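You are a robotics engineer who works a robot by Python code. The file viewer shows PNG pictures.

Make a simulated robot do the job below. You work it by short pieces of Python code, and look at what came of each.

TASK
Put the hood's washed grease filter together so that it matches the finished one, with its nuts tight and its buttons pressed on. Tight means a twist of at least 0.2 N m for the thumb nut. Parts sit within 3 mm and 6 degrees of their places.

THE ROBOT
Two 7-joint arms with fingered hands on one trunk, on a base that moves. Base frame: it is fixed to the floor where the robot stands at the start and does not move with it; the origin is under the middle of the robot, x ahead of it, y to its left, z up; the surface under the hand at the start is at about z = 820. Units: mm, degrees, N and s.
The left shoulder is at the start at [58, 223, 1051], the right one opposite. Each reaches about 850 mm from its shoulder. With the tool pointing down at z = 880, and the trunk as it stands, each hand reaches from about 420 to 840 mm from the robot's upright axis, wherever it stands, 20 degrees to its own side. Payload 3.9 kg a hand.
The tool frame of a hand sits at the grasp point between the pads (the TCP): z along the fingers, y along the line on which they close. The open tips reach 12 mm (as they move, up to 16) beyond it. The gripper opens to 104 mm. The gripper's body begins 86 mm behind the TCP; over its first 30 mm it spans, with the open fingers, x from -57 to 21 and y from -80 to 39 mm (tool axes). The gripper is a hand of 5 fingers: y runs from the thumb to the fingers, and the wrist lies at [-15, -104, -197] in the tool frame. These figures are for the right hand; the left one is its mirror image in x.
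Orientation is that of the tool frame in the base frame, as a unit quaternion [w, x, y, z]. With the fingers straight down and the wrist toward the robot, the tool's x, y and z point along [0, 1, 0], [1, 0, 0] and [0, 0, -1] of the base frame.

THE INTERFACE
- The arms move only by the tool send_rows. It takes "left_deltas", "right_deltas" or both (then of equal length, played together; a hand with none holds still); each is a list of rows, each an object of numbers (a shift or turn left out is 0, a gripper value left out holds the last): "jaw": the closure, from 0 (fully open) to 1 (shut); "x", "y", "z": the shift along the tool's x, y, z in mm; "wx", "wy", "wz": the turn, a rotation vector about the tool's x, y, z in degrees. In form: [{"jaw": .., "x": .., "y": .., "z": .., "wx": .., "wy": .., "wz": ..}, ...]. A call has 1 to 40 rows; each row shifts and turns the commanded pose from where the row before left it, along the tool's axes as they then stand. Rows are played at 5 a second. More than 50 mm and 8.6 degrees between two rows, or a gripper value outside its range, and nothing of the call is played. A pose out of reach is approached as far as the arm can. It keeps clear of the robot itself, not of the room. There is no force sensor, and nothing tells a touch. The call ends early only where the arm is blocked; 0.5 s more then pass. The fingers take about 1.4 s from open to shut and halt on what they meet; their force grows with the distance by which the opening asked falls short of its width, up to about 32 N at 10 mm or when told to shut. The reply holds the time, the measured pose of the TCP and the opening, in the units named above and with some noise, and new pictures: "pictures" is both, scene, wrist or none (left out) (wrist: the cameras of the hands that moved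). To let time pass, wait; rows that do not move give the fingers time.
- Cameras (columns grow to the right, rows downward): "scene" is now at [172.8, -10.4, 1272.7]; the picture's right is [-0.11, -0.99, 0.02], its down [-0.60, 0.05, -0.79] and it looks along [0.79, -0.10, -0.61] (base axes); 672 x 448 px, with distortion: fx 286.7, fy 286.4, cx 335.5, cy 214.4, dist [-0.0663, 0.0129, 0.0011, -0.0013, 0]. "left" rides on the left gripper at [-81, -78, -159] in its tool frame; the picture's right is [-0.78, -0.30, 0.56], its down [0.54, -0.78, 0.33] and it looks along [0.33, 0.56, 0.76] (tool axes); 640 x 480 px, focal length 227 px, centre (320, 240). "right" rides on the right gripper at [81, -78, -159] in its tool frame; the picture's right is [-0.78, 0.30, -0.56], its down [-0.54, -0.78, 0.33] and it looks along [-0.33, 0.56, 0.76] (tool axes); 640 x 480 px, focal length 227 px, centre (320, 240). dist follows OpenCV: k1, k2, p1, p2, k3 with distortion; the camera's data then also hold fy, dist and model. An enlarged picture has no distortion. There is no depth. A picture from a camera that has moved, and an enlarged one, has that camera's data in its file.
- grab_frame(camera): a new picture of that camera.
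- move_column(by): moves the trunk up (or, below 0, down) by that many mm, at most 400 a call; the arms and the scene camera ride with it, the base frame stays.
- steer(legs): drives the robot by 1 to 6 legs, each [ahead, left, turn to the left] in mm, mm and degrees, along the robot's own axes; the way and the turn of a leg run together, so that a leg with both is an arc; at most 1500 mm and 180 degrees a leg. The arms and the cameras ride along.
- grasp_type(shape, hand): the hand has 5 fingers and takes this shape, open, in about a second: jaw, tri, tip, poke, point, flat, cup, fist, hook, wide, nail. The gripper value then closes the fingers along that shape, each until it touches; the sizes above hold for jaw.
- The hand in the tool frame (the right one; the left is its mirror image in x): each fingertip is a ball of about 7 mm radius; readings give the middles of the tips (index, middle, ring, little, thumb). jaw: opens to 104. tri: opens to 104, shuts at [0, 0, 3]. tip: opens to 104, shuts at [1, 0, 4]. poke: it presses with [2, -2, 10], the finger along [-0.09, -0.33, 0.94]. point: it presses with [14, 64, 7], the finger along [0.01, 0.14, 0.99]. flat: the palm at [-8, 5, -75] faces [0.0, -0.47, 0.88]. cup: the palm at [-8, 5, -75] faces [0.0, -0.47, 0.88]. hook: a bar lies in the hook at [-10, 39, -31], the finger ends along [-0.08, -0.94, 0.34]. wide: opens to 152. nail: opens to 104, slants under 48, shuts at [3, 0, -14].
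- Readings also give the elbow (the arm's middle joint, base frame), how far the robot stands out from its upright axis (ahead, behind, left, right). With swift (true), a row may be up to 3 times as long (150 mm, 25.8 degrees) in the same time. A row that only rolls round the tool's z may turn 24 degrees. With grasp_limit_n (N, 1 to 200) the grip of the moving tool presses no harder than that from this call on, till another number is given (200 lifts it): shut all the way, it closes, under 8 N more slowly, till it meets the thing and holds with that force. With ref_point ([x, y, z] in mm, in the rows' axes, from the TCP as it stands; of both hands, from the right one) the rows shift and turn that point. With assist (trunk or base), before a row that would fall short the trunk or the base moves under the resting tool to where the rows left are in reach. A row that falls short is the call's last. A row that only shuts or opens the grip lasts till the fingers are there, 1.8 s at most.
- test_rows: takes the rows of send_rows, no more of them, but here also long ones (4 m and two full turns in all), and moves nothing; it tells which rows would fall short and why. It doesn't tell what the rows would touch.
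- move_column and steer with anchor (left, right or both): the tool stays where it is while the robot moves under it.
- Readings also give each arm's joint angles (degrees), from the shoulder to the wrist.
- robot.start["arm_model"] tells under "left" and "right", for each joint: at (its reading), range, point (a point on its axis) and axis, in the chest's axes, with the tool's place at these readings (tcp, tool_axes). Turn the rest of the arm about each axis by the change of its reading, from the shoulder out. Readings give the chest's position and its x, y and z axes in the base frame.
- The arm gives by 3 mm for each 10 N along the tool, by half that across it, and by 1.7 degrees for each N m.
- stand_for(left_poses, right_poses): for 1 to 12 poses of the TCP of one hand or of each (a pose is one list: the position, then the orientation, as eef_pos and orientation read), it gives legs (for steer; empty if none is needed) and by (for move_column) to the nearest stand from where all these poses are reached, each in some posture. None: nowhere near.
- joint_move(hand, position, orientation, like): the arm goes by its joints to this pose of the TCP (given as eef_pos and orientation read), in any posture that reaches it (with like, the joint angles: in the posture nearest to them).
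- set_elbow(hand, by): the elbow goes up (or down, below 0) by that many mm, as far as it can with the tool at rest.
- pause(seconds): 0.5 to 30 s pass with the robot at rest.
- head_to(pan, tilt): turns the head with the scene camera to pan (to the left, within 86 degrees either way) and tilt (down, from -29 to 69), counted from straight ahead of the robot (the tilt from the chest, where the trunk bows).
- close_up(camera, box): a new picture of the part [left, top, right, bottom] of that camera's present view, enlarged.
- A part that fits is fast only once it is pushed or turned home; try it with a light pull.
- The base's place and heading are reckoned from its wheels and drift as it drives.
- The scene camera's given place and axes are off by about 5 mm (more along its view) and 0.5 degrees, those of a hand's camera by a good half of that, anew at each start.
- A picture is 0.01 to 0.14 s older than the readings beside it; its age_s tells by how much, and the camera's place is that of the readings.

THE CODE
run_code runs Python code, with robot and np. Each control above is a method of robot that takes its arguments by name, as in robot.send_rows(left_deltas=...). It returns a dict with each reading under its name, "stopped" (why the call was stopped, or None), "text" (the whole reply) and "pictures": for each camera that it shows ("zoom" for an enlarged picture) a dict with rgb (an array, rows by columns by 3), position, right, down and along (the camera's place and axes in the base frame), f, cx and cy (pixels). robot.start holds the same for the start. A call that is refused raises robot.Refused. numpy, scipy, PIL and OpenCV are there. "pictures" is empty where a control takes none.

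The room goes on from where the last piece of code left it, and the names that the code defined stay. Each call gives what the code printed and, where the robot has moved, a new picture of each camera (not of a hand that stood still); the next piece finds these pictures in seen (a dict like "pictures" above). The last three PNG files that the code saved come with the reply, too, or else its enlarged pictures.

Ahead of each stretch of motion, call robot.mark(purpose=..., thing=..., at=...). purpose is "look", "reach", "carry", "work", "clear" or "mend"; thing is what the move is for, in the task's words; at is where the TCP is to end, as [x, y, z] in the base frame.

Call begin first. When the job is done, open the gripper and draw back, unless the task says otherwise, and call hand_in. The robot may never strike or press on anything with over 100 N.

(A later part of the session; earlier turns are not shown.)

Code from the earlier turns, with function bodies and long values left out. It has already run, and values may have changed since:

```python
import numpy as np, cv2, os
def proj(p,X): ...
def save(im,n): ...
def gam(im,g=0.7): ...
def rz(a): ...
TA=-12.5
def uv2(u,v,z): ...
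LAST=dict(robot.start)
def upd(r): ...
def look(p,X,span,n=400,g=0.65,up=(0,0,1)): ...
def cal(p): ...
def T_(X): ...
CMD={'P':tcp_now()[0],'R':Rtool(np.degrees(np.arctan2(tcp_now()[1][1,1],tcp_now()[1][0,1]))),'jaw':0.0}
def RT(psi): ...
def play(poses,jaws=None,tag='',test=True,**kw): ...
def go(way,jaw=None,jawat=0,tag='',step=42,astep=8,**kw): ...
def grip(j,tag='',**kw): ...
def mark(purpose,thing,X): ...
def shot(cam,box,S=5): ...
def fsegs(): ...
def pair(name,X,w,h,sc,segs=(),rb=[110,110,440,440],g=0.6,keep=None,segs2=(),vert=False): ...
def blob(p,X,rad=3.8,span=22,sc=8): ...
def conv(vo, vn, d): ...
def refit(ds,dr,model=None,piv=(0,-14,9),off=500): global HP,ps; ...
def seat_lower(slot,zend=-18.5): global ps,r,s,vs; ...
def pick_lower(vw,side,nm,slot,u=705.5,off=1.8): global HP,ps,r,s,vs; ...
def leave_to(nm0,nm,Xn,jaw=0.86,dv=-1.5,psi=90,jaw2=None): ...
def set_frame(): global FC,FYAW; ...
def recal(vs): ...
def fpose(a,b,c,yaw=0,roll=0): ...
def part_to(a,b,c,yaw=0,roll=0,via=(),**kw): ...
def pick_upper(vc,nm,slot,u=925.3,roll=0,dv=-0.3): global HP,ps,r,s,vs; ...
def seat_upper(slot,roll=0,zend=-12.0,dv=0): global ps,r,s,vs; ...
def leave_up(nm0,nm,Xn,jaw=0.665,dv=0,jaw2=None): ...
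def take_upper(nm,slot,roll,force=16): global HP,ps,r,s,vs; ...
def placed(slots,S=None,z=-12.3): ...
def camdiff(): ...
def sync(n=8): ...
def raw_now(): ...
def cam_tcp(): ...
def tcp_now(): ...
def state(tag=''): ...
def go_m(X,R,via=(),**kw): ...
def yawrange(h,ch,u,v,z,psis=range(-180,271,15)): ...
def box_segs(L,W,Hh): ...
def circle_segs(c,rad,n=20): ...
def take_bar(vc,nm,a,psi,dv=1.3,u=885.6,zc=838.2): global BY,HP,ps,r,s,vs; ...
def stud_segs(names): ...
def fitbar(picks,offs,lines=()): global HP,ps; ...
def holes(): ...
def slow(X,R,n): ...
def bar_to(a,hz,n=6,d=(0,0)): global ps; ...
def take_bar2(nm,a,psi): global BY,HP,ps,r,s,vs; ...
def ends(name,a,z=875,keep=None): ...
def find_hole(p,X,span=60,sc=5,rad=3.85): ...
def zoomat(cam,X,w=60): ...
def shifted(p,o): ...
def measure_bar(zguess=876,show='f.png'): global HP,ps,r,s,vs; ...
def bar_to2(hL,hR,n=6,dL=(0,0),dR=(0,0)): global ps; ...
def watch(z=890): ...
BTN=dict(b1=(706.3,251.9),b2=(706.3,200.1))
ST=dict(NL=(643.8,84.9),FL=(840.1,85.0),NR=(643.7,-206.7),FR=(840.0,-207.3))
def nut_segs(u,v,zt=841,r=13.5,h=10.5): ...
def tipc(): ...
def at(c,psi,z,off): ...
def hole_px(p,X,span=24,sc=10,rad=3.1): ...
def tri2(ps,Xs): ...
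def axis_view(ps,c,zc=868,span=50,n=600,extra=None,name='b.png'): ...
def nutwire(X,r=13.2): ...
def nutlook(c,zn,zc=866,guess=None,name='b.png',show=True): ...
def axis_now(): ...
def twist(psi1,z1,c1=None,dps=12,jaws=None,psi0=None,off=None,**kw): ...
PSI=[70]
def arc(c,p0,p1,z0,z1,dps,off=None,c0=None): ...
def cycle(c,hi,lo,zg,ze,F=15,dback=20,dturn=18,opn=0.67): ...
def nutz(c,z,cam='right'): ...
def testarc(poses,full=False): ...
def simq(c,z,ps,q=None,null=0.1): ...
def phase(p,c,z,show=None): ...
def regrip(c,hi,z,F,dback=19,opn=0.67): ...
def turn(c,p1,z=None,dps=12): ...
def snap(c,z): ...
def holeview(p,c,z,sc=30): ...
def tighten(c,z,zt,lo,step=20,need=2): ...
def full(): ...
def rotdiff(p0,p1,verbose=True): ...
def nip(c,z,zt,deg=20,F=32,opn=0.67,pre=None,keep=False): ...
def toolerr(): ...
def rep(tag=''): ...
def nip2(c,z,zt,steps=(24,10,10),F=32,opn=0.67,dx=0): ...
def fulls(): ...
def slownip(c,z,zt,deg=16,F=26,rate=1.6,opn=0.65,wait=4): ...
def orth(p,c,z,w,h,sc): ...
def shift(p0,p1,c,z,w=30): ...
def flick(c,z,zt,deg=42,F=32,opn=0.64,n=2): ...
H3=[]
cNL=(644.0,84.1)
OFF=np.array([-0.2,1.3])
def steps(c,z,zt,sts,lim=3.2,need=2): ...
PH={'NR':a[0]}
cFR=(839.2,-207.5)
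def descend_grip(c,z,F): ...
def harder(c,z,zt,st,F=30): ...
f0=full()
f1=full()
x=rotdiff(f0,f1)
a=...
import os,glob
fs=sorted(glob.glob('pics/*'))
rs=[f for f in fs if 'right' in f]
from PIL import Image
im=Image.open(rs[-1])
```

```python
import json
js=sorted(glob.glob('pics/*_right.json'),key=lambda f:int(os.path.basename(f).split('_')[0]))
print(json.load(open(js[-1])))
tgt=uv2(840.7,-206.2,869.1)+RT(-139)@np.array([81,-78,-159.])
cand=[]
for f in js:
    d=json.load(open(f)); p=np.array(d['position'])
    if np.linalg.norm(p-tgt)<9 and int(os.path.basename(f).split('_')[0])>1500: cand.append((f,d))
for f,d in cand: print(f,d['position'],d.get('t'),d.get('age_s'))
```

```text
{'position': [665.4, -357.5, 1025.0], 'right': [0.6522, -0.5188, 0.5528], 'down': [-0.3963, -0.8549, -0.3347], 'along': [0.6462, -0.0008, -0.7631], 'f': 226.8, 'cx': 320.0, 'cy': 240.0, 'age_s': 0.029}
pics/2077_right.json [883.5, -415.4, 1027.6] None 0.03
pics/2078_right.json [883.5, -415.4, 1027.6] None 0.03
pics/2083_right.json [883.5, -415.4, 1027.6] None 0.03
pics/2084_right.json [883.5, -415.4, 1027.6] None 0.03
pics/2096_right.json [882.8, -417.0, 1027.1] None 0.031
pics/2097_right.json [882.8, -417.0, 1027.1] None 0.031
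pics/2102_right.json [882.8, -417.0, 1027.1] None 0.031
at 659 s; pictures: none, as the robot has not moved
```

```python
def loadp(n):
    d=json.load(open(f'pics/{n}_right.json')); d['rgb']=np.array(Image.open(f'pics/{n}_right.png').convert('RGB')); return d
keepP=CMD['P'].copy(); CMD['P']=uv2(840.7,-206.2,869.1)
try:
    for a_,b_ in ((2077,2096),(2083,2102),(2084,2097)): rotdiff(loadp(a_),loadp(b_))
finally: CMD['P']=keepP
```

```text
n 183 near 58 turn [ 0.02 -0.09 -0.75] shift [ 1.16 -1.15  0.84] med res 0.19 => twist N m 0.44
n 182 near 58 turn [ 0.01 -0.1  -0.75] shift [ 1.19 -1.19  0.97] med res 0.2 => twist N m 0.44
n 187 near 61 turn [ 0.02 -0.09 -0.75] shift [ 1.17 -1.15  0.81] med res 0.19 => twist N m 0.44
at 659 s; pictures: none, as the robot has not moved
```

```python
CMD['P'],CMD['R']=sync()
cFL=(840.0,84.2); X0=T_(CMD['P']); X=at(cFL,84,880,OFF)
mark('reach','thumb nut',at(cFL,84,867.2,OFF))
go([((X0[0],X0[1]+1,888),45),((838,-140,903),55),((X[0],X[1]-14,898),80),(X,84)],step=38); PSI[0]=84
s,r,Xh=nutlook(ST['FL'],869.4,866); a=phase(r,cFL,869.4); print(a[0])
```

```text
sync: true cmd - mine [ 0.31 -0.34  0.25] [0.01 0.   0.01] rms 0.46
 t 661.6 cmd [839.7  82.9 880. ] psi 84.0 read [ 0.4  0.4 -0.6] [-0.23 -0.01 -0.26] cam [ 0.8 -0.2  0.2] gap 35.7 tips [[9.4, 24.9, 5.1], [-8.9, 25.6, 3.6], [-1.5, -26.5, 2.7]] q [74, 79, -87, 88, 120, -53, -61] elb [ 602. -184. 1154.]
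holes [([840.1, 83.9, 869.4], 43.7), ([840.6, 84.7, 869.4], 40.2)] -> [839.91  84.17 870.05] in tool [0.17 1.2  9.86]
9.900043615013598
at 662 s; pictures: scene, right, b.png
```

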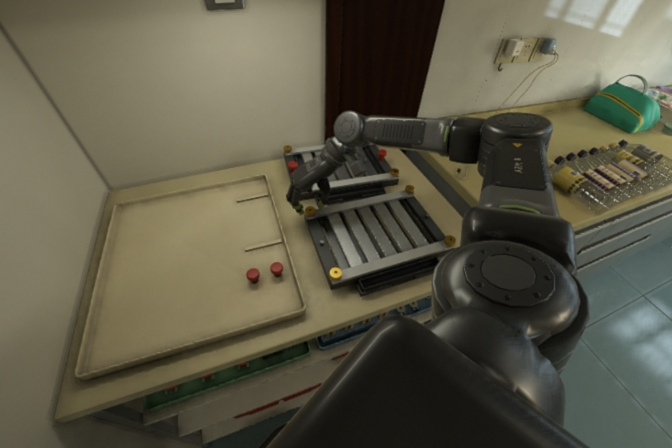

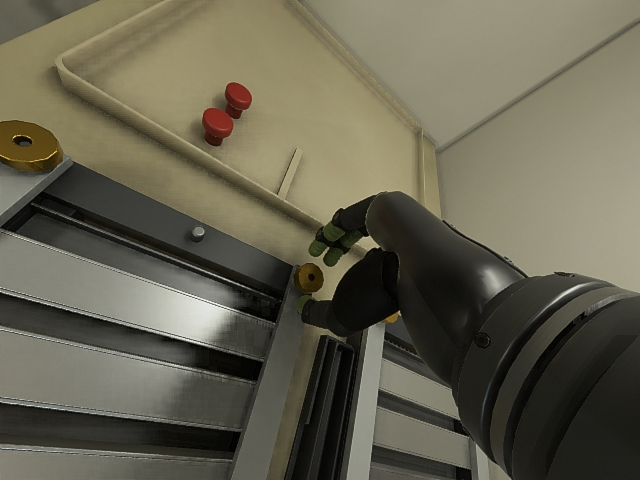

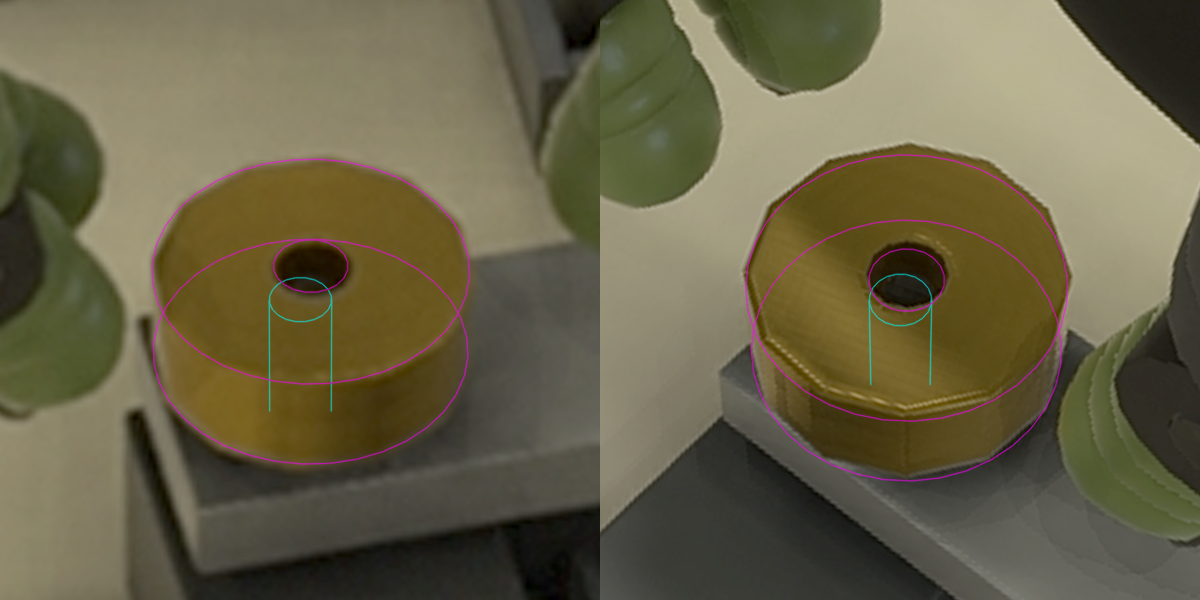

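```python
cFL=(839.7,84.1)
descend_grip(cFL,866.8,20)
r_,a=snap(cFL,869.4); A=[a]; rep('gripped gap %.1f'%LAST['right_finger_gap'])
mark('work','thumb nut',at(cFL,30,866.8,OFF))
steps(cFL,866.8,869.4,(16,))
if np.hypot(*toolerr()[0][:2])<4: harder(cFL,866.8,869.4,12)
if np.hypot(*toolerr()[0][:2])<4: steps(cFL,866.8,869.4,(10,))
save(np.hstack([cv2.resize(a[1],(330,330)) for a in A[-4:]]),'b.png')
```

```text
phase 10.2 in hand 16.2 score 1.47
   gripped gap 19.6 psi 84 tool shift [ 0.5 -0.4 -0. ] lag -0.28 tips [9.0, 16.1] [-9.1, 17.6] [1.0, -17.9]
phase 9.2 in hand 1.2 score 1.49
   turned 1.1 gap 17.8 psi 68 tool shift [ 0.4  0.6 -0.6] lag 0.26 tips [8.8, 14.1] [-7.5, 17.0] [-4.0, -18.1]
phase 10.3 in hand 14.3 score 1.35
   turned -1.2 gap 14.0 psi 56 tool shift [-0.4  0.5  0.5] lag 0.0 tips [12.3, 12.9] [-10.6, 15.3] [-7.5, -15.3]
phase 10.1 in hand 24.1 score 1.4
   turned 0.3 gap 12.9 psi 46 tool shift [-0.8  1.8  0.3] lag 0.1 tips [12.3, 12.9] [-7.8, 15.0] [-9.0, -13.4]
at 667 s; pictures: scene, right, b.png
```

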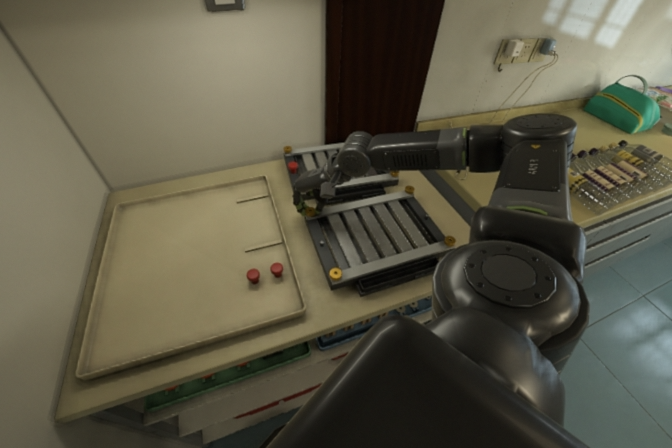

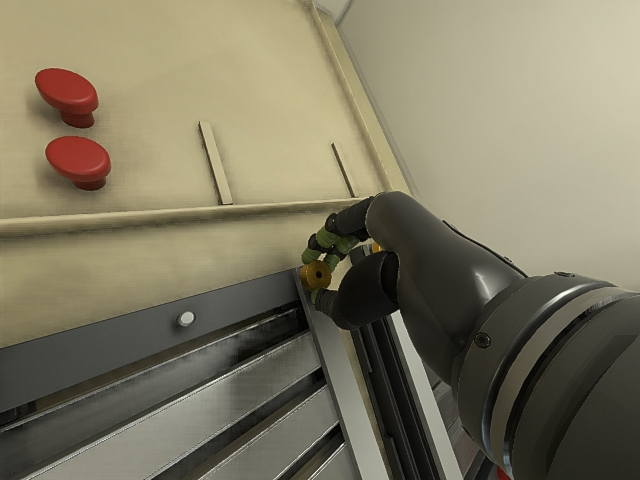

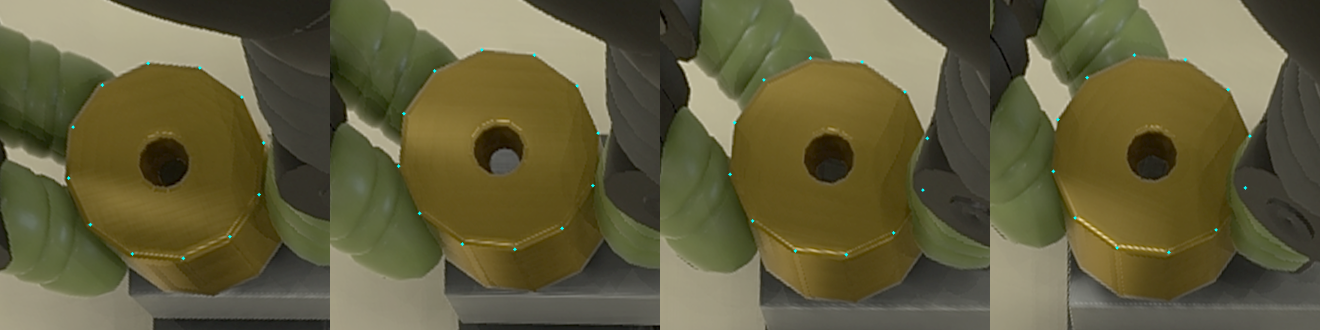

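```python
for i in range(2):
    upd(robot.pause(seconds=0.7))
    r_,a=snap(cFL,869.4); A.append(a); rep('turned %.1f gap %.1f'%((A[-2][0]-a[0]+4)%30-4,LAST['right_finger_gap'])); print(LAST['right_fingertips'])
    if np.hypot(*toolerr()[0][:2])>3.5: break
save(gam(r_['rgb'],0.6),'a.png')
```

```text
phase 8.7 in hand 22.7 score 1.35
   turned 1.4 gap 15.2 psi 46 tool shift [-3.8  1.4  0.3] lag 0.07 tips [6.5, 17.8] [-11.2, 11.3] [-6.3, -13.3]
[[6.5, 17.8, 4.2], [-11.2, 11.3, 1.5], [-25.6, -3.4, -66.0], [-38.4, -6.3, -69.6], [-6.3, -13.3, 1.4]]
at 668 s; pictures: scene, a.png
```

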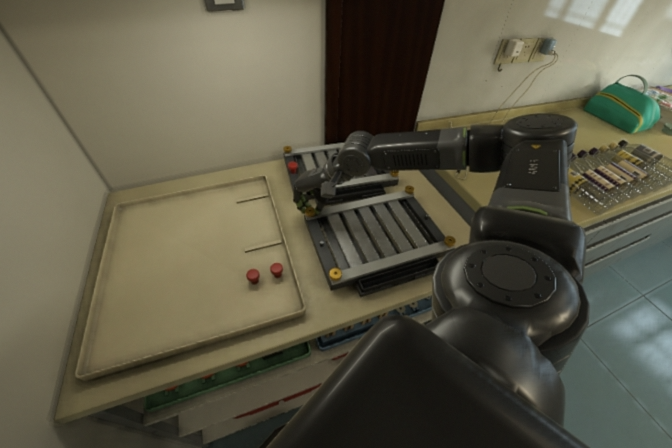

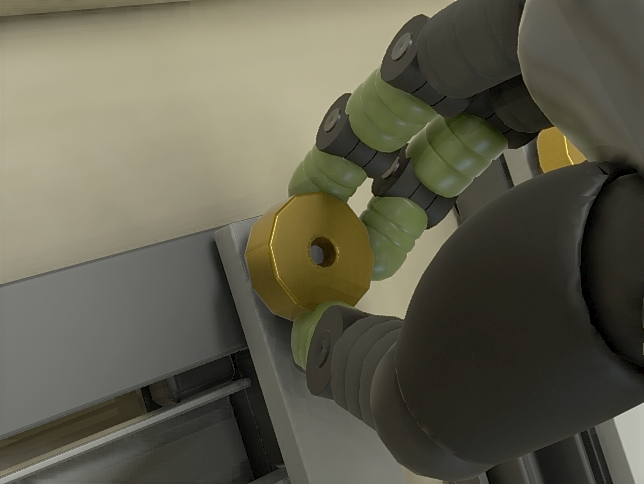

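```python
f0=full(); grip(0.66,tag=None); f1=full(); x=rotdiff(f0,f1); r_,a=snap(cFL,869.4); rep('free')
hv=[holeview(r_,cFL,869.4)]
for n in (2102,): pass
save(np.hstack(hv),'b.png')
```

```text
n 51 near 51 turn [ 0.13  0.36 -0.2 ] shift [-1.37  1.12  0.57] med res 0.69 => twist N m 0.12
phase 10.0 in hand 24.0 score 1.7
   free psi 46 tool shift [-1.2  1.   0.3] lag -0.03 tips [8.1, 25.1] [-7.9, 24.9] [-0.9, -25.9]
at 669 s; pictures: scene, right, b.png
```

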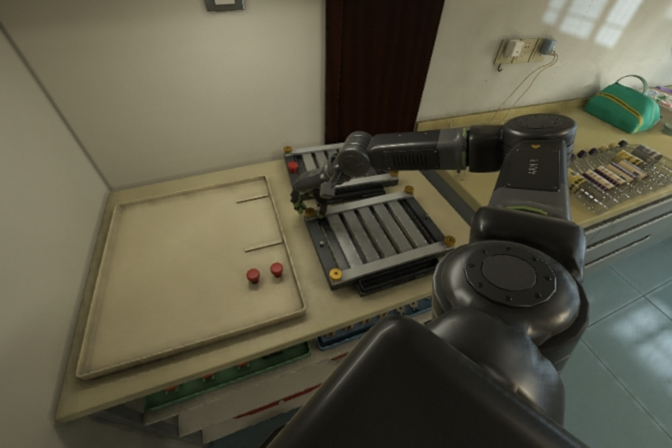

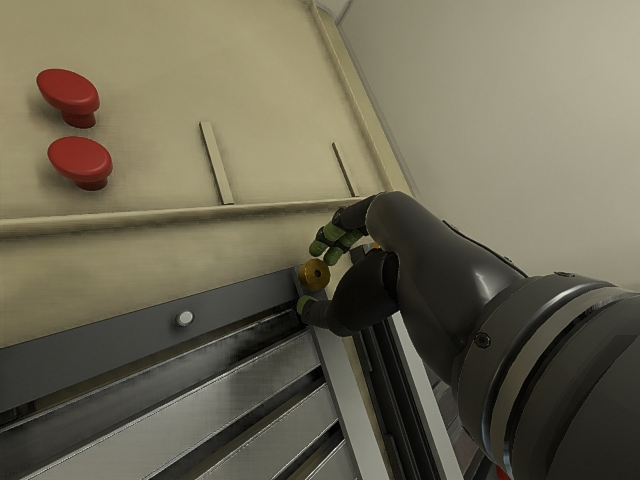

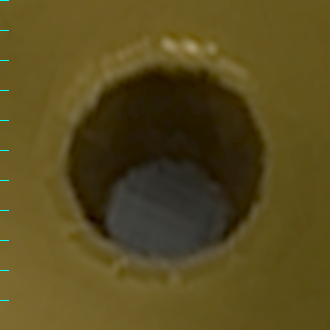

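```python
CMD['P'],CMD['R']=sync()
cFL=(839.8,84.3); zg=867.0
mark('work','thumb nut',at(cFL,20,zg,OFF))
a0=axis_now(); back=arc(cFL,PSI[0],175,a0[2]+0.5,zg,19,c0=a0[:2])
play(back+[back[-1]]*3,[None]*len(back)+[0.9,None,None],tag=None,grasp_limit_n=20); PSI[0]=175
r_,a=snap(cFL,869.4); A=[a]; rep('gripped gap %.1f'%LAST['right_finger_gap']); base=toolerr()[0]
def creep(c,z,zt,deg,n):
    p0=PSI[0]
    play([(rz(TA)@np.array(at(c,p0-deg*k/n,z,OFF)),RT(p0-deg*k/n)) for k in range(1,n+1)],tag=None); PSI[0]=p0-deg
    r_,a=snap(c,zt); A.append(a); d=(A[-2][0]-a[0]+4)%30-4; rep('turned %.1f gap %.1f'%(d,LAST['right_finger_gap'])); return d
for i in range(4):
    d=creep(cFL,zg,869.4,6,7)
    if np.hypot(*(toolerr()[0]-base)[:2])>3.2 or abs(LAST['right_fingertips'][4][0])>6: break
save(np.hstack([cv2.resize(a[1],(330,330)) for a in A[-5:]]),'b.png')
```

```text
sync: true cmd - mine [ 0.23 -0.26 -0.12] [ 0.01 -0.    0.  ] rms 0.48
phase 9.9 in hand 14.9 score 1.43
   gripped gap 21.4 psi 175 tool shift [0.6 1.  0.9] lag 0.13 tips [8.9, 17.0] [-10.4, 17.0] [-0.2, -15.6]
phase 9.9 in hand 20.9 score 1.44
   turned -0.0 gap 20.8 psi 169 tool shift [ 0.9 -0.2  1.2] lag 0.09 tips [8.7, 16.4] [-9.9, 17.9] [-1.5, -15.4]
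phase 9.3 in hand 26.3 score 1.51
   turned 0.6 gap 20.1 psi 163 tool shift [1.2 0.3 0.3] lag 0.25 tips [9.3, 16.1] [-9.0, 18.5] [-3.5, -15.4]
phase 5.6 in hand 28.6 score 1.56
   turned 3.7 gap 20.8 psi 157 tool shift [1.3 1.1 1. ] lag 0.6 tips [9.3, 16.1] [-9.0, 18.5] [-3.5, -15.4]
phase 4.1 in hand 3.1 score 0.73
   turned 1.5 gap 18.2 psi 151 tool shift [4.5 1.2 0.2] lag 0.36 tips [7.1, 13.0] [-7.9, 16.8] [12.7, -5.7]
at 679 s; pictures: scene, right, b.png
```

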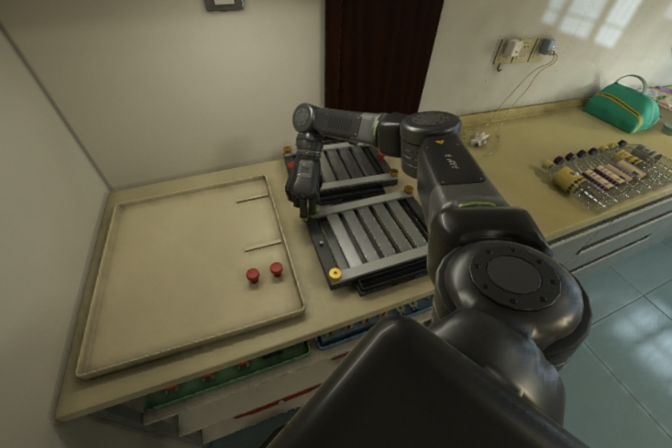

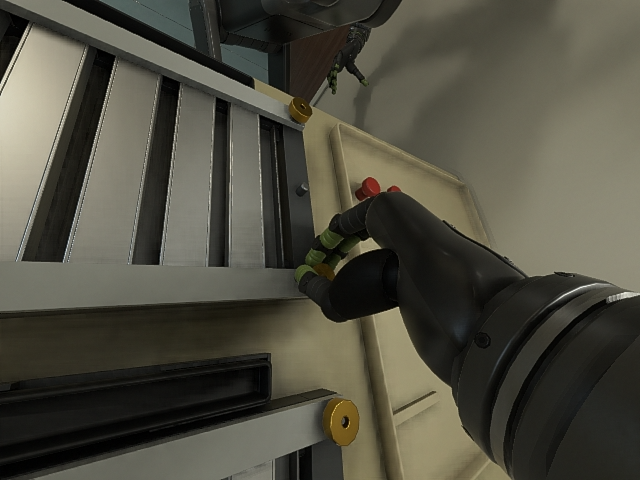

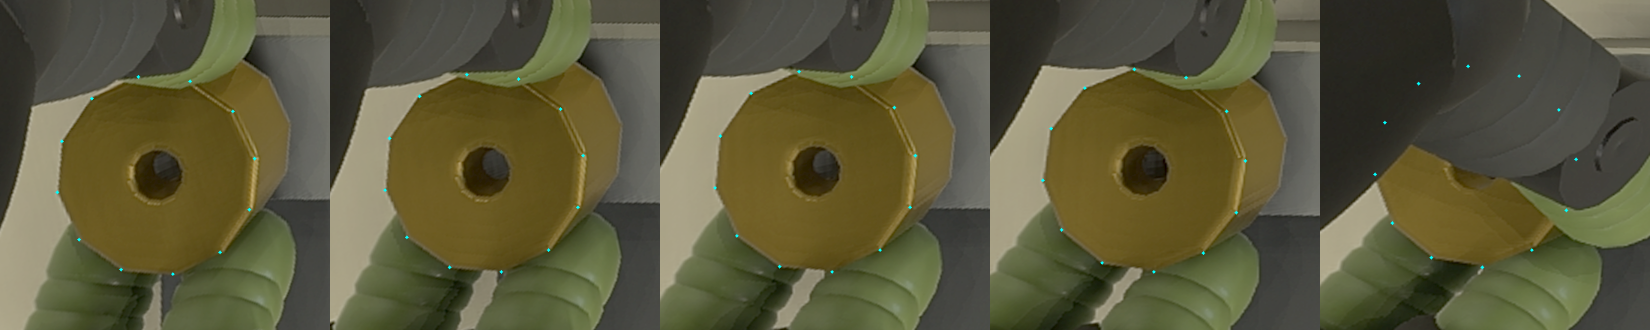

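```python
grip(0.62,tag=None); r_,a=snap(cFL,869.4); rep('free')
CMD['P'],CMD['R']=sync()
p=PSI[0]+((a[0]-17-PSI[0])%30); p=p-30 if p-PSI[0]>15 else p; print('psi',p)
a0=axis_now(); back=arc(cFL,PSI[0],p,a0[2],zg,10,c0=a0[:2])
play(back+[back[-1]]*3,[None]*len(back)+[0.93,None,None],tag=None,grasp_limit_n=29); PSI[0]=p
r_,a=snap(cFL,869.4); A=[a]; rep('gripped gap %.1f'%LAST['right_finger_gap']); base,bl=toolerr()
for i in range(3):
    d=creep(cFL,zg,869.4,5.5,7)
    if np.hypot(*(toolerr()[0]-base)[:2])>3.2 or abs(LAST['right_fingertips'][4][0])>6 or toolerr()[1]>0.72: break
save(np.hstack([cv2.resize(a[1],(330,330)) for a in A[-5:]]),'b.png')
```

```text
phase 6.2 in hand 5.2 score 1.75
   free psi 151 tool shift [ 0.  -0.3  0.5] lag -0.02 tips [7.3, 26.9] [-8.3, 27.5] [-0.6, -28.1]
sync: true cmd - mine [ 0.11  0.52 -0.29] [-0.01 -0.01 -0.07] rms 0.44
psi 139.21429157181944
phase 6.1 in hand 16.9 score 1.28
   gripped gap 17.6 psi 139.21429157181944 tool shift [-0.2  0.6  1.6] lag 0.12 tips [11.2, 17.2] [-9.3, 17.0] [-0.1, -15.1]
phase 5.9 in hand 22.2 score 1.37
   turned 0.2 gap 18.5 psi 133.71429157181944 tool shift [ 1.  -0.3  0.3] lag 0.38 tips [8.6, 16.8] [-9.1, 18.2] [-2.1, -15.4]
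phase 6.0 in hand 27.8 score 1.45
   turned -0.1 gap 18.5 psi 128.21429157181944 tool shift [1.5 0.  0.3] lag 0.69 tips [8.4, 16.9] [-9.1, 18.2] [-3.1, -15.7]
phase 3.7 in hand 1.0 score 1.5
   turned 2.3 gap 17.7 psi 122.71429157181944 tool shift [-2.2  0.2  0.5] lag 0.43 tips [9.3, 17.7] [-8.3, 14.0] [-0.1, -15.8]
at 688 s; pictures: scene, right, b.png
```

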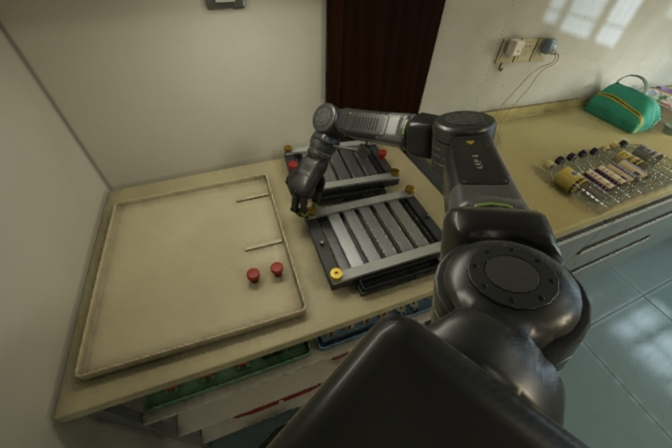

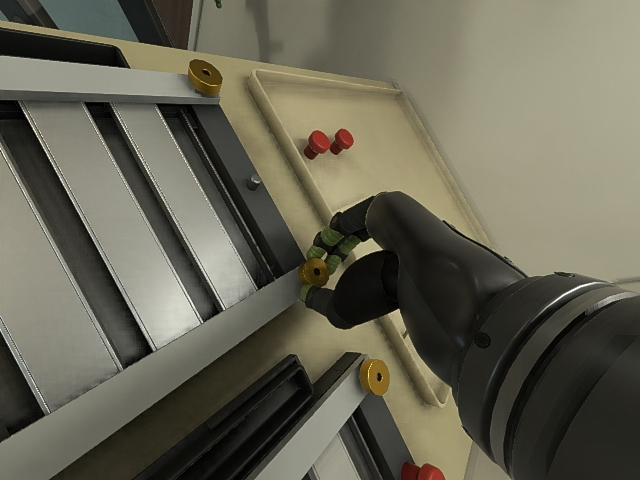

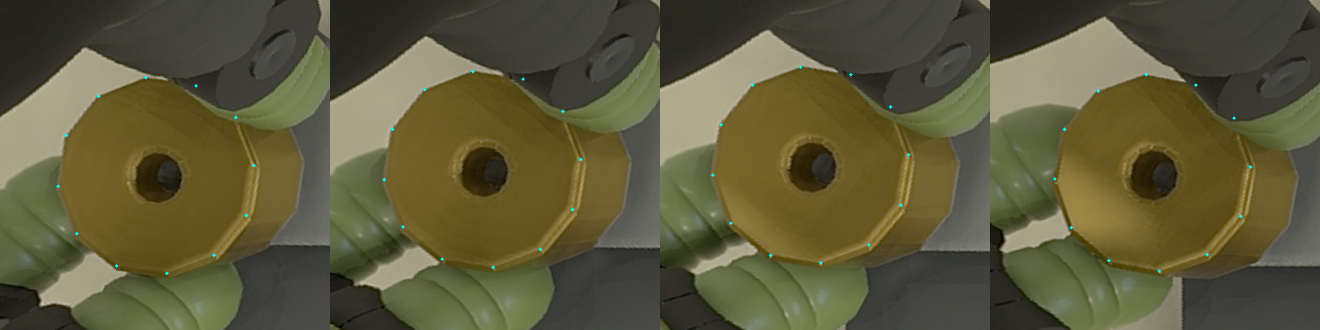

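```python
f0=full(); grip(0.66,tag=None); f1=full(); x=rotdiff(f0,f1); r_,a=snap(cFL,869.4); rep('free'); PH['FL']=a[0]
CMD['P'],CMD['R']=sync()
a=phase(H3[-1][1],cNL,870); print('NL phase',a[0])
p=255-((255-(a[0]-15))%30); print(p)
X0=T_(CMD['P']); X=at(cNL,p,880,OFF)
mark('reach','thumb nut',at(cNL,p,867.2,OFF))
go([((X0[0],X0[1],888),PSI[0]+6),((790,85,902),PSI[0]+38),((X[0]+8,X[1],898),p-12),(X,p)],step=34); PSI[0]=p
s,r,Xh=nutlook(ST['NL'],870,866); a=phase(r,cNL,870); print(a[0])
```

```text
n 147 near 145 turn [-0.08  0.1  -0.38] shift [-1.45 -1.77  0.09] med res 0.22 => twist N m 0.22
phase 5.0 in hand 2.3 score 1.79
   free psi 122.71429157181944 tool shift [-1.  -0.5  0. ] lag 0.05 tips [9.3, 25.3] [-9.3, 25.8] [0.2, -25.9]
sync: true cmd - mine [ 0.46  0.52 -0.33] [-0.01  0.01 -0.09] rms 0.54
NL phase 14.798530254489403
239.7985302544894
 t 693.7 cmd [644.8  85.1 880. ] psi -120.2 read [ 0.1 -0.5  0.5] [ 0.23 -0.04 -0.01] cam [ 2.1 -2.3  0.3] gap 36.7 tips [[9.3, 25.3, 4.0], [-9.3, 25.8, 4.4], [0.2, -25.9, 3.0]] q [86, 62, -103, 121, 96, -108, -150] elb [ 664. -111. 1158.]
holes [([643.1, 84.3, 870.0], 9.2), ([642.3, 84.4, 870.0], 35.0)] -> [642.72  84.49 870.64] in tool [-2.23  1.3   9.55]
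14.638369666850515
at 694 s; pictures: scene, right, b.png
```

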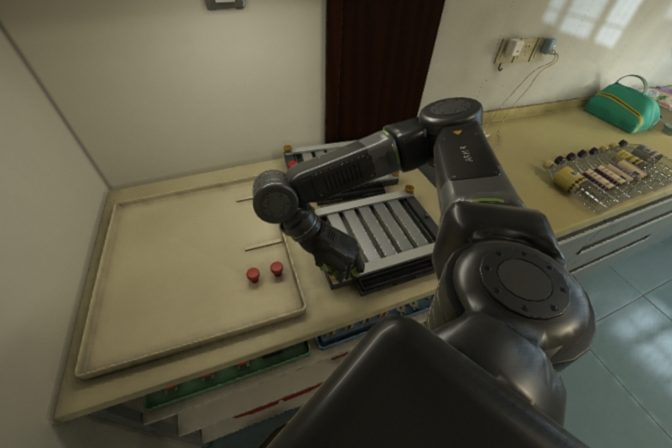

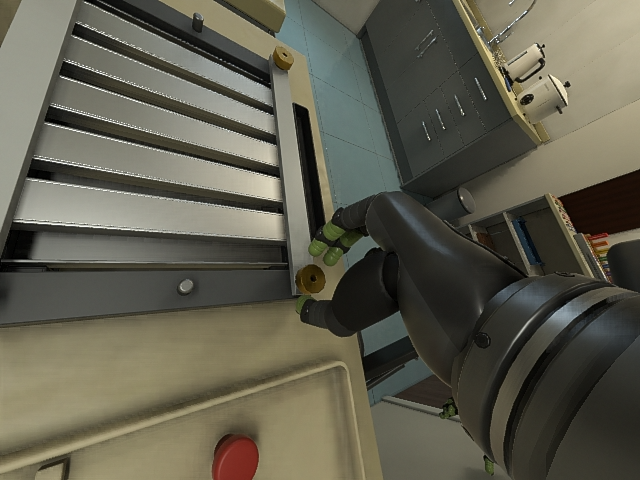

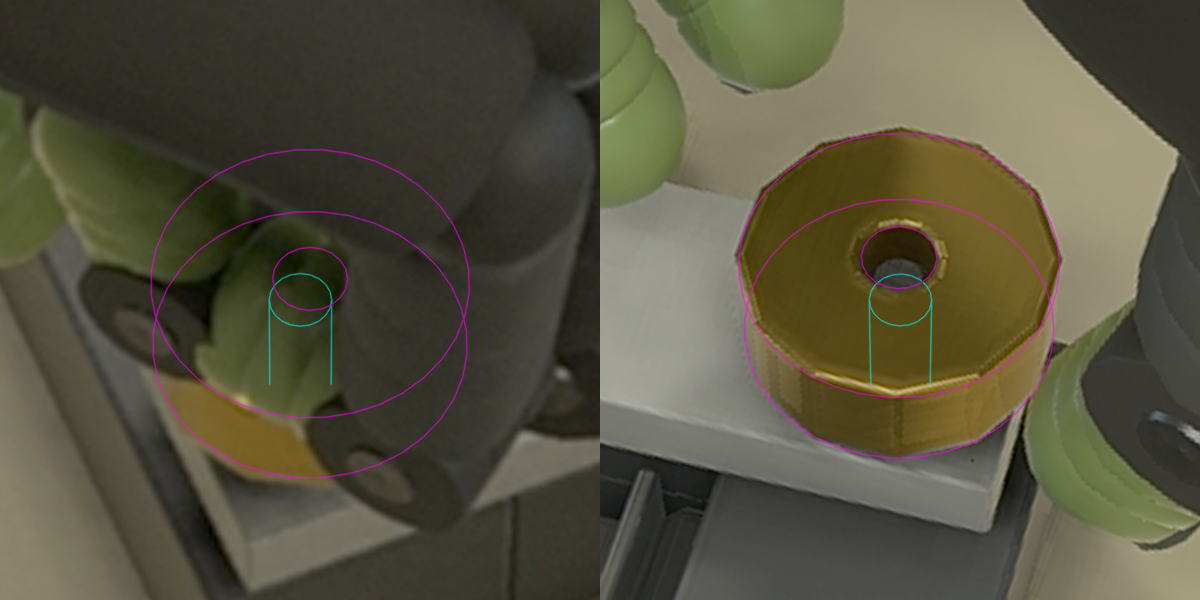

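```python
cNL=(642.7,84.4); zg=867.3
descend_grip(cNL,zg,22)
r_,a=snap(cNL,870.2); A=[a]; rep('gripped gap %.1f'%LAST['right_finger_gap']); base,bl=toolerr()
mark('work','thumb nut',at(cNL,70,zg,OFF))
def bad(): return np.hypot(*(toolerr()[0]-base)[:2])>3.3 or abs(LAST['right_fingertips'][4][0])>5.5
tot=0
for i in range(3):
    d=creep(cNL,zg,870.2,8,6); tot+=d
    if bad() or d>5: break
while not bad() and d>5 and PSI[0]-20>=64:
    d=creep(cNL,zg,870,20,5); tot+=d
    if d<15 or toolerr()[1]-bl>0.6: break
print('total',tot)
save(np.hstack([cv2.resize(a[1],(330,330)) for a in A[-5:]]),'b.png')
```

```text
phase 14.8 in hand 15.0 score 1.58
   gripped gap 21.1 psi 239.7985302544894 tool shift [ 0.9 -0.2  0.2] lag -0.18 tips [8.6, 15.7] [-8.9, 17.3] [-0.1, -15.8]
phase 12.5 in hand 20.7 score 1.59
   turned 2.3 gap 19.9 psi 231.7985302544894 tool shift [1.9 1.4 0.8] lag 0.31 tips [8.1, 16.3] [-8.9, 17.3] [-2.3, -16.6]
phase 3.8 in hand 20.0 score 1.59
   turned 8.7 gap 19.8 psi 223.7985302544894 tool shift [1.9 1.8 0.3] lag -0.02 tips [8.1, 16.3] [-8.9, 17.3] [-1.4, -16.7]
phase 14.1 in hand 20.3 score 1.49
   turned 19.6 gap 18.8 psi 203.7985302544894 tool shift [2.  0.5 0.3] lag 0.31 tips [8.9, 15.9] [-8.9, 17.3] [-1.4, -16.7]
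phase 23.4 in hand 19.6 score 1.45
   turned 20.8 gap 18.8 psi 183.7985302544894 tool shift [1.7 0.4 0.1] lag 0.54 tips [8.9, 15.9] [-8.9, 17.3] [-0.5, -16.8]
total 51.42133161457966
at 701 s; pictures: scene, right, b.png
```

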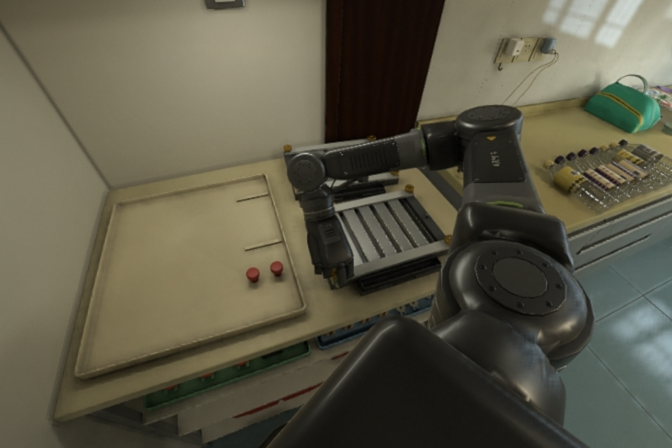

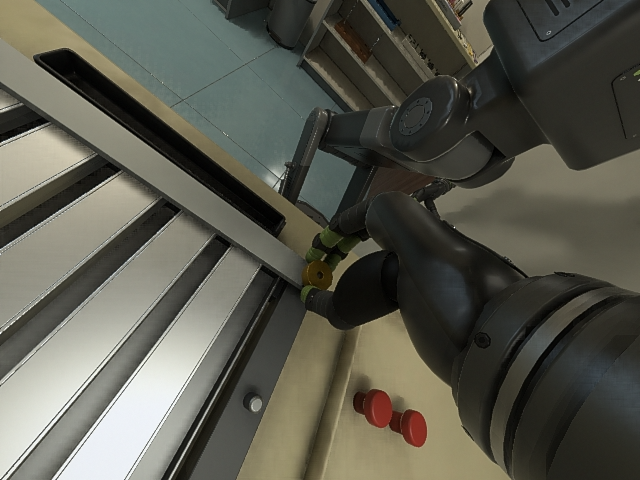

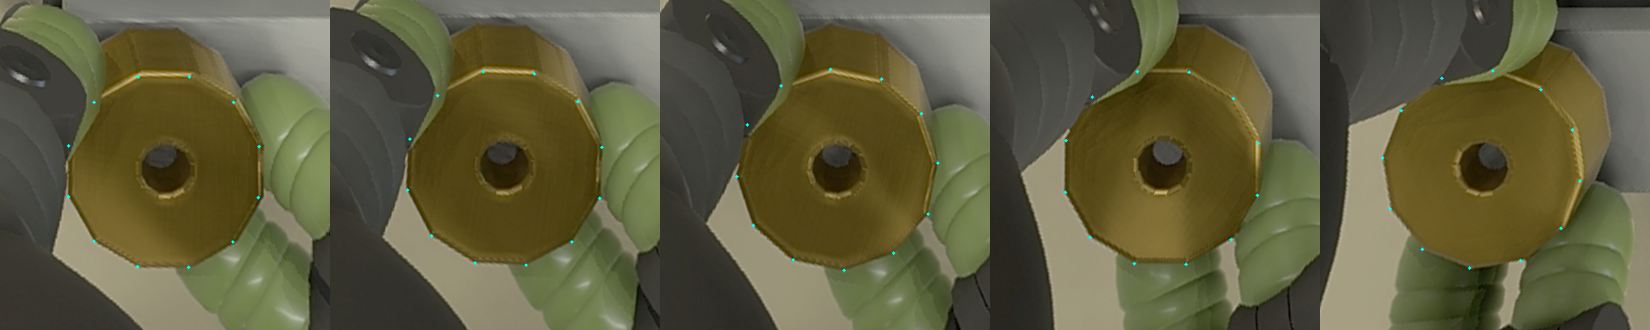

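```python
while not bad() and PSI[0]-19.9>=63:
    d=creep(cNL,zg,869.8,19.9,5); tot+=d
    if d<16 or toolerr()[1]>0.72: break
print('total',tot)
save(np.hstack([cv2.resize(a[1],(330,330)) for a in A[-5:]]),'b.png')
```

```text
phase 3.8 in hand 19.9 score 1.42
   turned 19.5 gap 18.8 psi 163.8985302544894 tool shift [0.7 0.1 0.1] lag 0.6 tips [9.4, 15.7] [-8.9, 17.3] [0.8, -15.9]
phase 15.3 in hand 21.3 score 1.35
   turned 18.5 gap 18.7 psi 143.9985302544894 tool shift [ 0.5 -0.2  0.1] lag 0.35 tips [9.4, 15.7] [-8.9, 17.3] [0.8, -15.9]
phase 24.7 in hand 20.6 score 1.25
   turned 20.6 gap 18.7 psi 124.09853025448939 tool shift [-0.4 -0.4  0.2] lag 0.3 tips [9.4, 15.7] [-8.5, 17.0] [0.1, -15.7]
phase 5.3 in hand 21.1 score 1.36
   turned 19.5 gap 18.1 psi 104.19853025448938 tool shift [0.7 0.3 0.4] lag 0.67 tips [8.3, 16.0] [-9.2, 17.1] [0.6, -16.8]
phase 19.2 in hand 24.9 score 1.77
   turned 16.1 gap 18.6 psi 84.29853025448938 tool shift [ 1.1  0.1 -0.8] lag 0.73 tips [8.1, 16.0] [-9.7, 18.5] [0.3, -17.3]
total 145.62555065468766
at 708 s; pictures: scene, right, b.png
```

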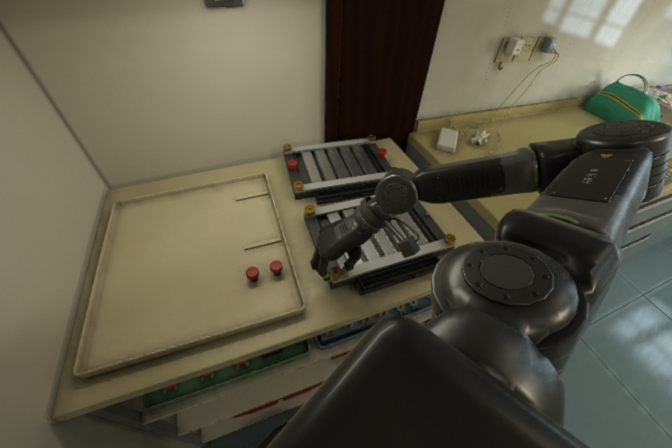

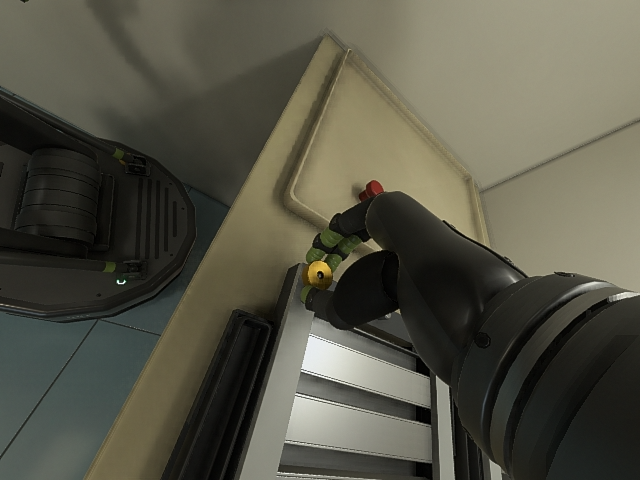

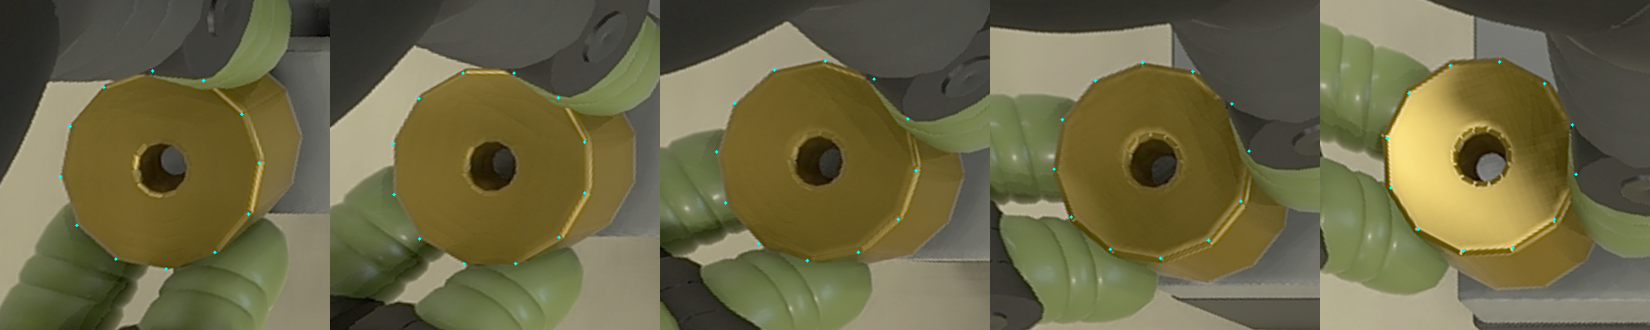

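```python
d=creep(cNL,zg,869.7,8,4)
f0=full(); grip(0.66,tag=None); f1=full(); x=rotdiff(f0,f1); r_,a=snap(cNL,869.7); rep('free'); PH['NL']=a[0]
save(holeview(r_,cNL,869.7),'b.png')
s=shot('scene',[225,230,360,320],5); save(gam(s['rgb'],0.7),'a.png')
```

```text
phase 9.8 in hand 23.5 score 1.79
   turned 9.3 gap 18.4 psi 76.29853025448938 tool shift [ 0.6 -0.4 -0.6] lag 0.49 tips [9.1, 15.9] [-9.7, 18.5] [0.3, -16.5]
n 85 near 33 turn [ 0.   -0.02 -0.51] shift [ 0.88 -0.84  0.54] med res 0.16 => twist N m 0.3
phase 11.4 in hand 25.1 score 1.81
   free psi 76.29853025448938 tool shift [-0.2 -0.7  0.4] lag 0.17 tips [9.3, 25.4] [-8.6, 25.6] [0.1, -25.9]
at 711 s; pictures: scene, right, b.png, a.png
```

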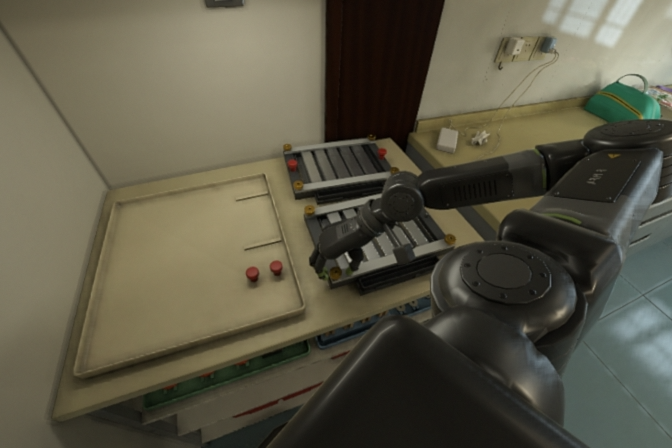

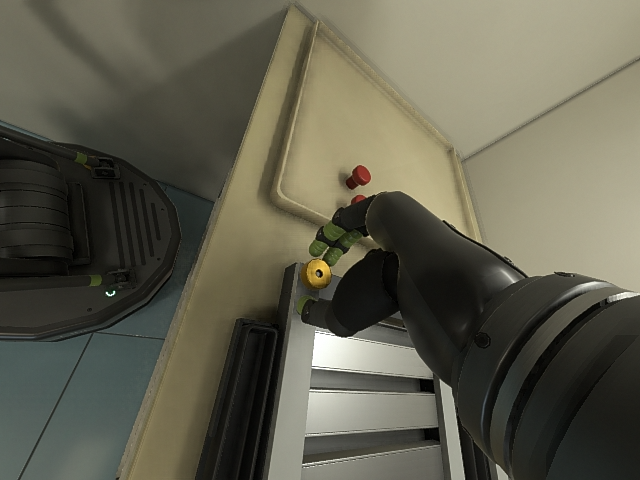

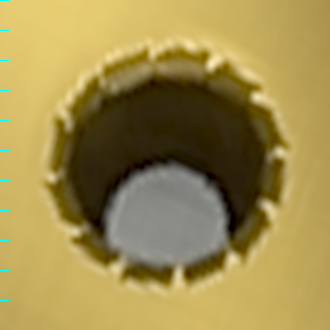

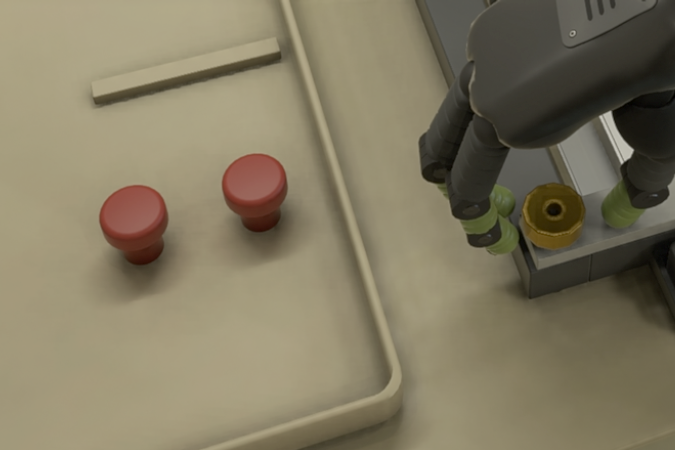

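```python
CMD['P'],CMD['R']=sync()
X0=T_(CMD['P']); X=at(BTN['b1'],62,880,OFF)
mark('reach','button',at(BTN['b1'],62,853,OFF))
go([((X0[0],X0[1]+1,890),80),((672,150,904),78),((X[0]-3,X[1]-12,899),64),(X,62)],step=34,jaw=0.65,jawat=0.5); PSI[0]=62
def btn_segs(u,v,zt=855,h=28.7):
    return np.concatenate([circle_segs(uv2(u,v,zt-1.5),14,32),circle_segs(uv2(u,v,zt-10),14,32),circle_segs(uv2(u,v,zt-h),8,20)])
s,r,vs=pair('a.png',(703,230,853.5),110,110,6,np.concatenate([btn_segs(*BTN[k]) for k in BTN]))
def wire(p,X,span,n,segs,g=0.65):
    q=look(cal(p),X,span,n,g); im=q['rgb'].copy(); im0=im.copy()
    for A_,B_ in segs:
        a,b=proj(q,np.array([A_,B_])); cv2.line(im,tuple((a*16).astype(int)),tuple((b*16).astype(int)),(0,255,255),1,cv2.LINE_AA,4)
    return cv2.addWeighted(im,0.6,im0,0.4,0)
save(np.hstack([wire(p,uv2(706.3,200,842),56,600,btn_segs(*BTN['b2'])) for p in (s,r)]),'b.png')
```

```text
sync: true cmd - mine [ 0.2  -0.78  0.04] [ 0.01 -0.    0.05] rms 0.42
 t 712.8 cmd [705.5 250.8 880. ] psi 62.0 read [-0.3 -0.4 -0.3] [-0.21  0.14  0.15] cam [-0.2  1.3 -0.6] gap 37.8 tips [[9.3, 25.4, 3.6], [-9.1, 26.2, 2.9], [0.1, -25.9, 2.5]] q [77, 68, -94, 126, 54, -47, 36] elb [ 634. -137. 1143.]
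at 713 s; pictures: scene, right, a.png, b.png
```

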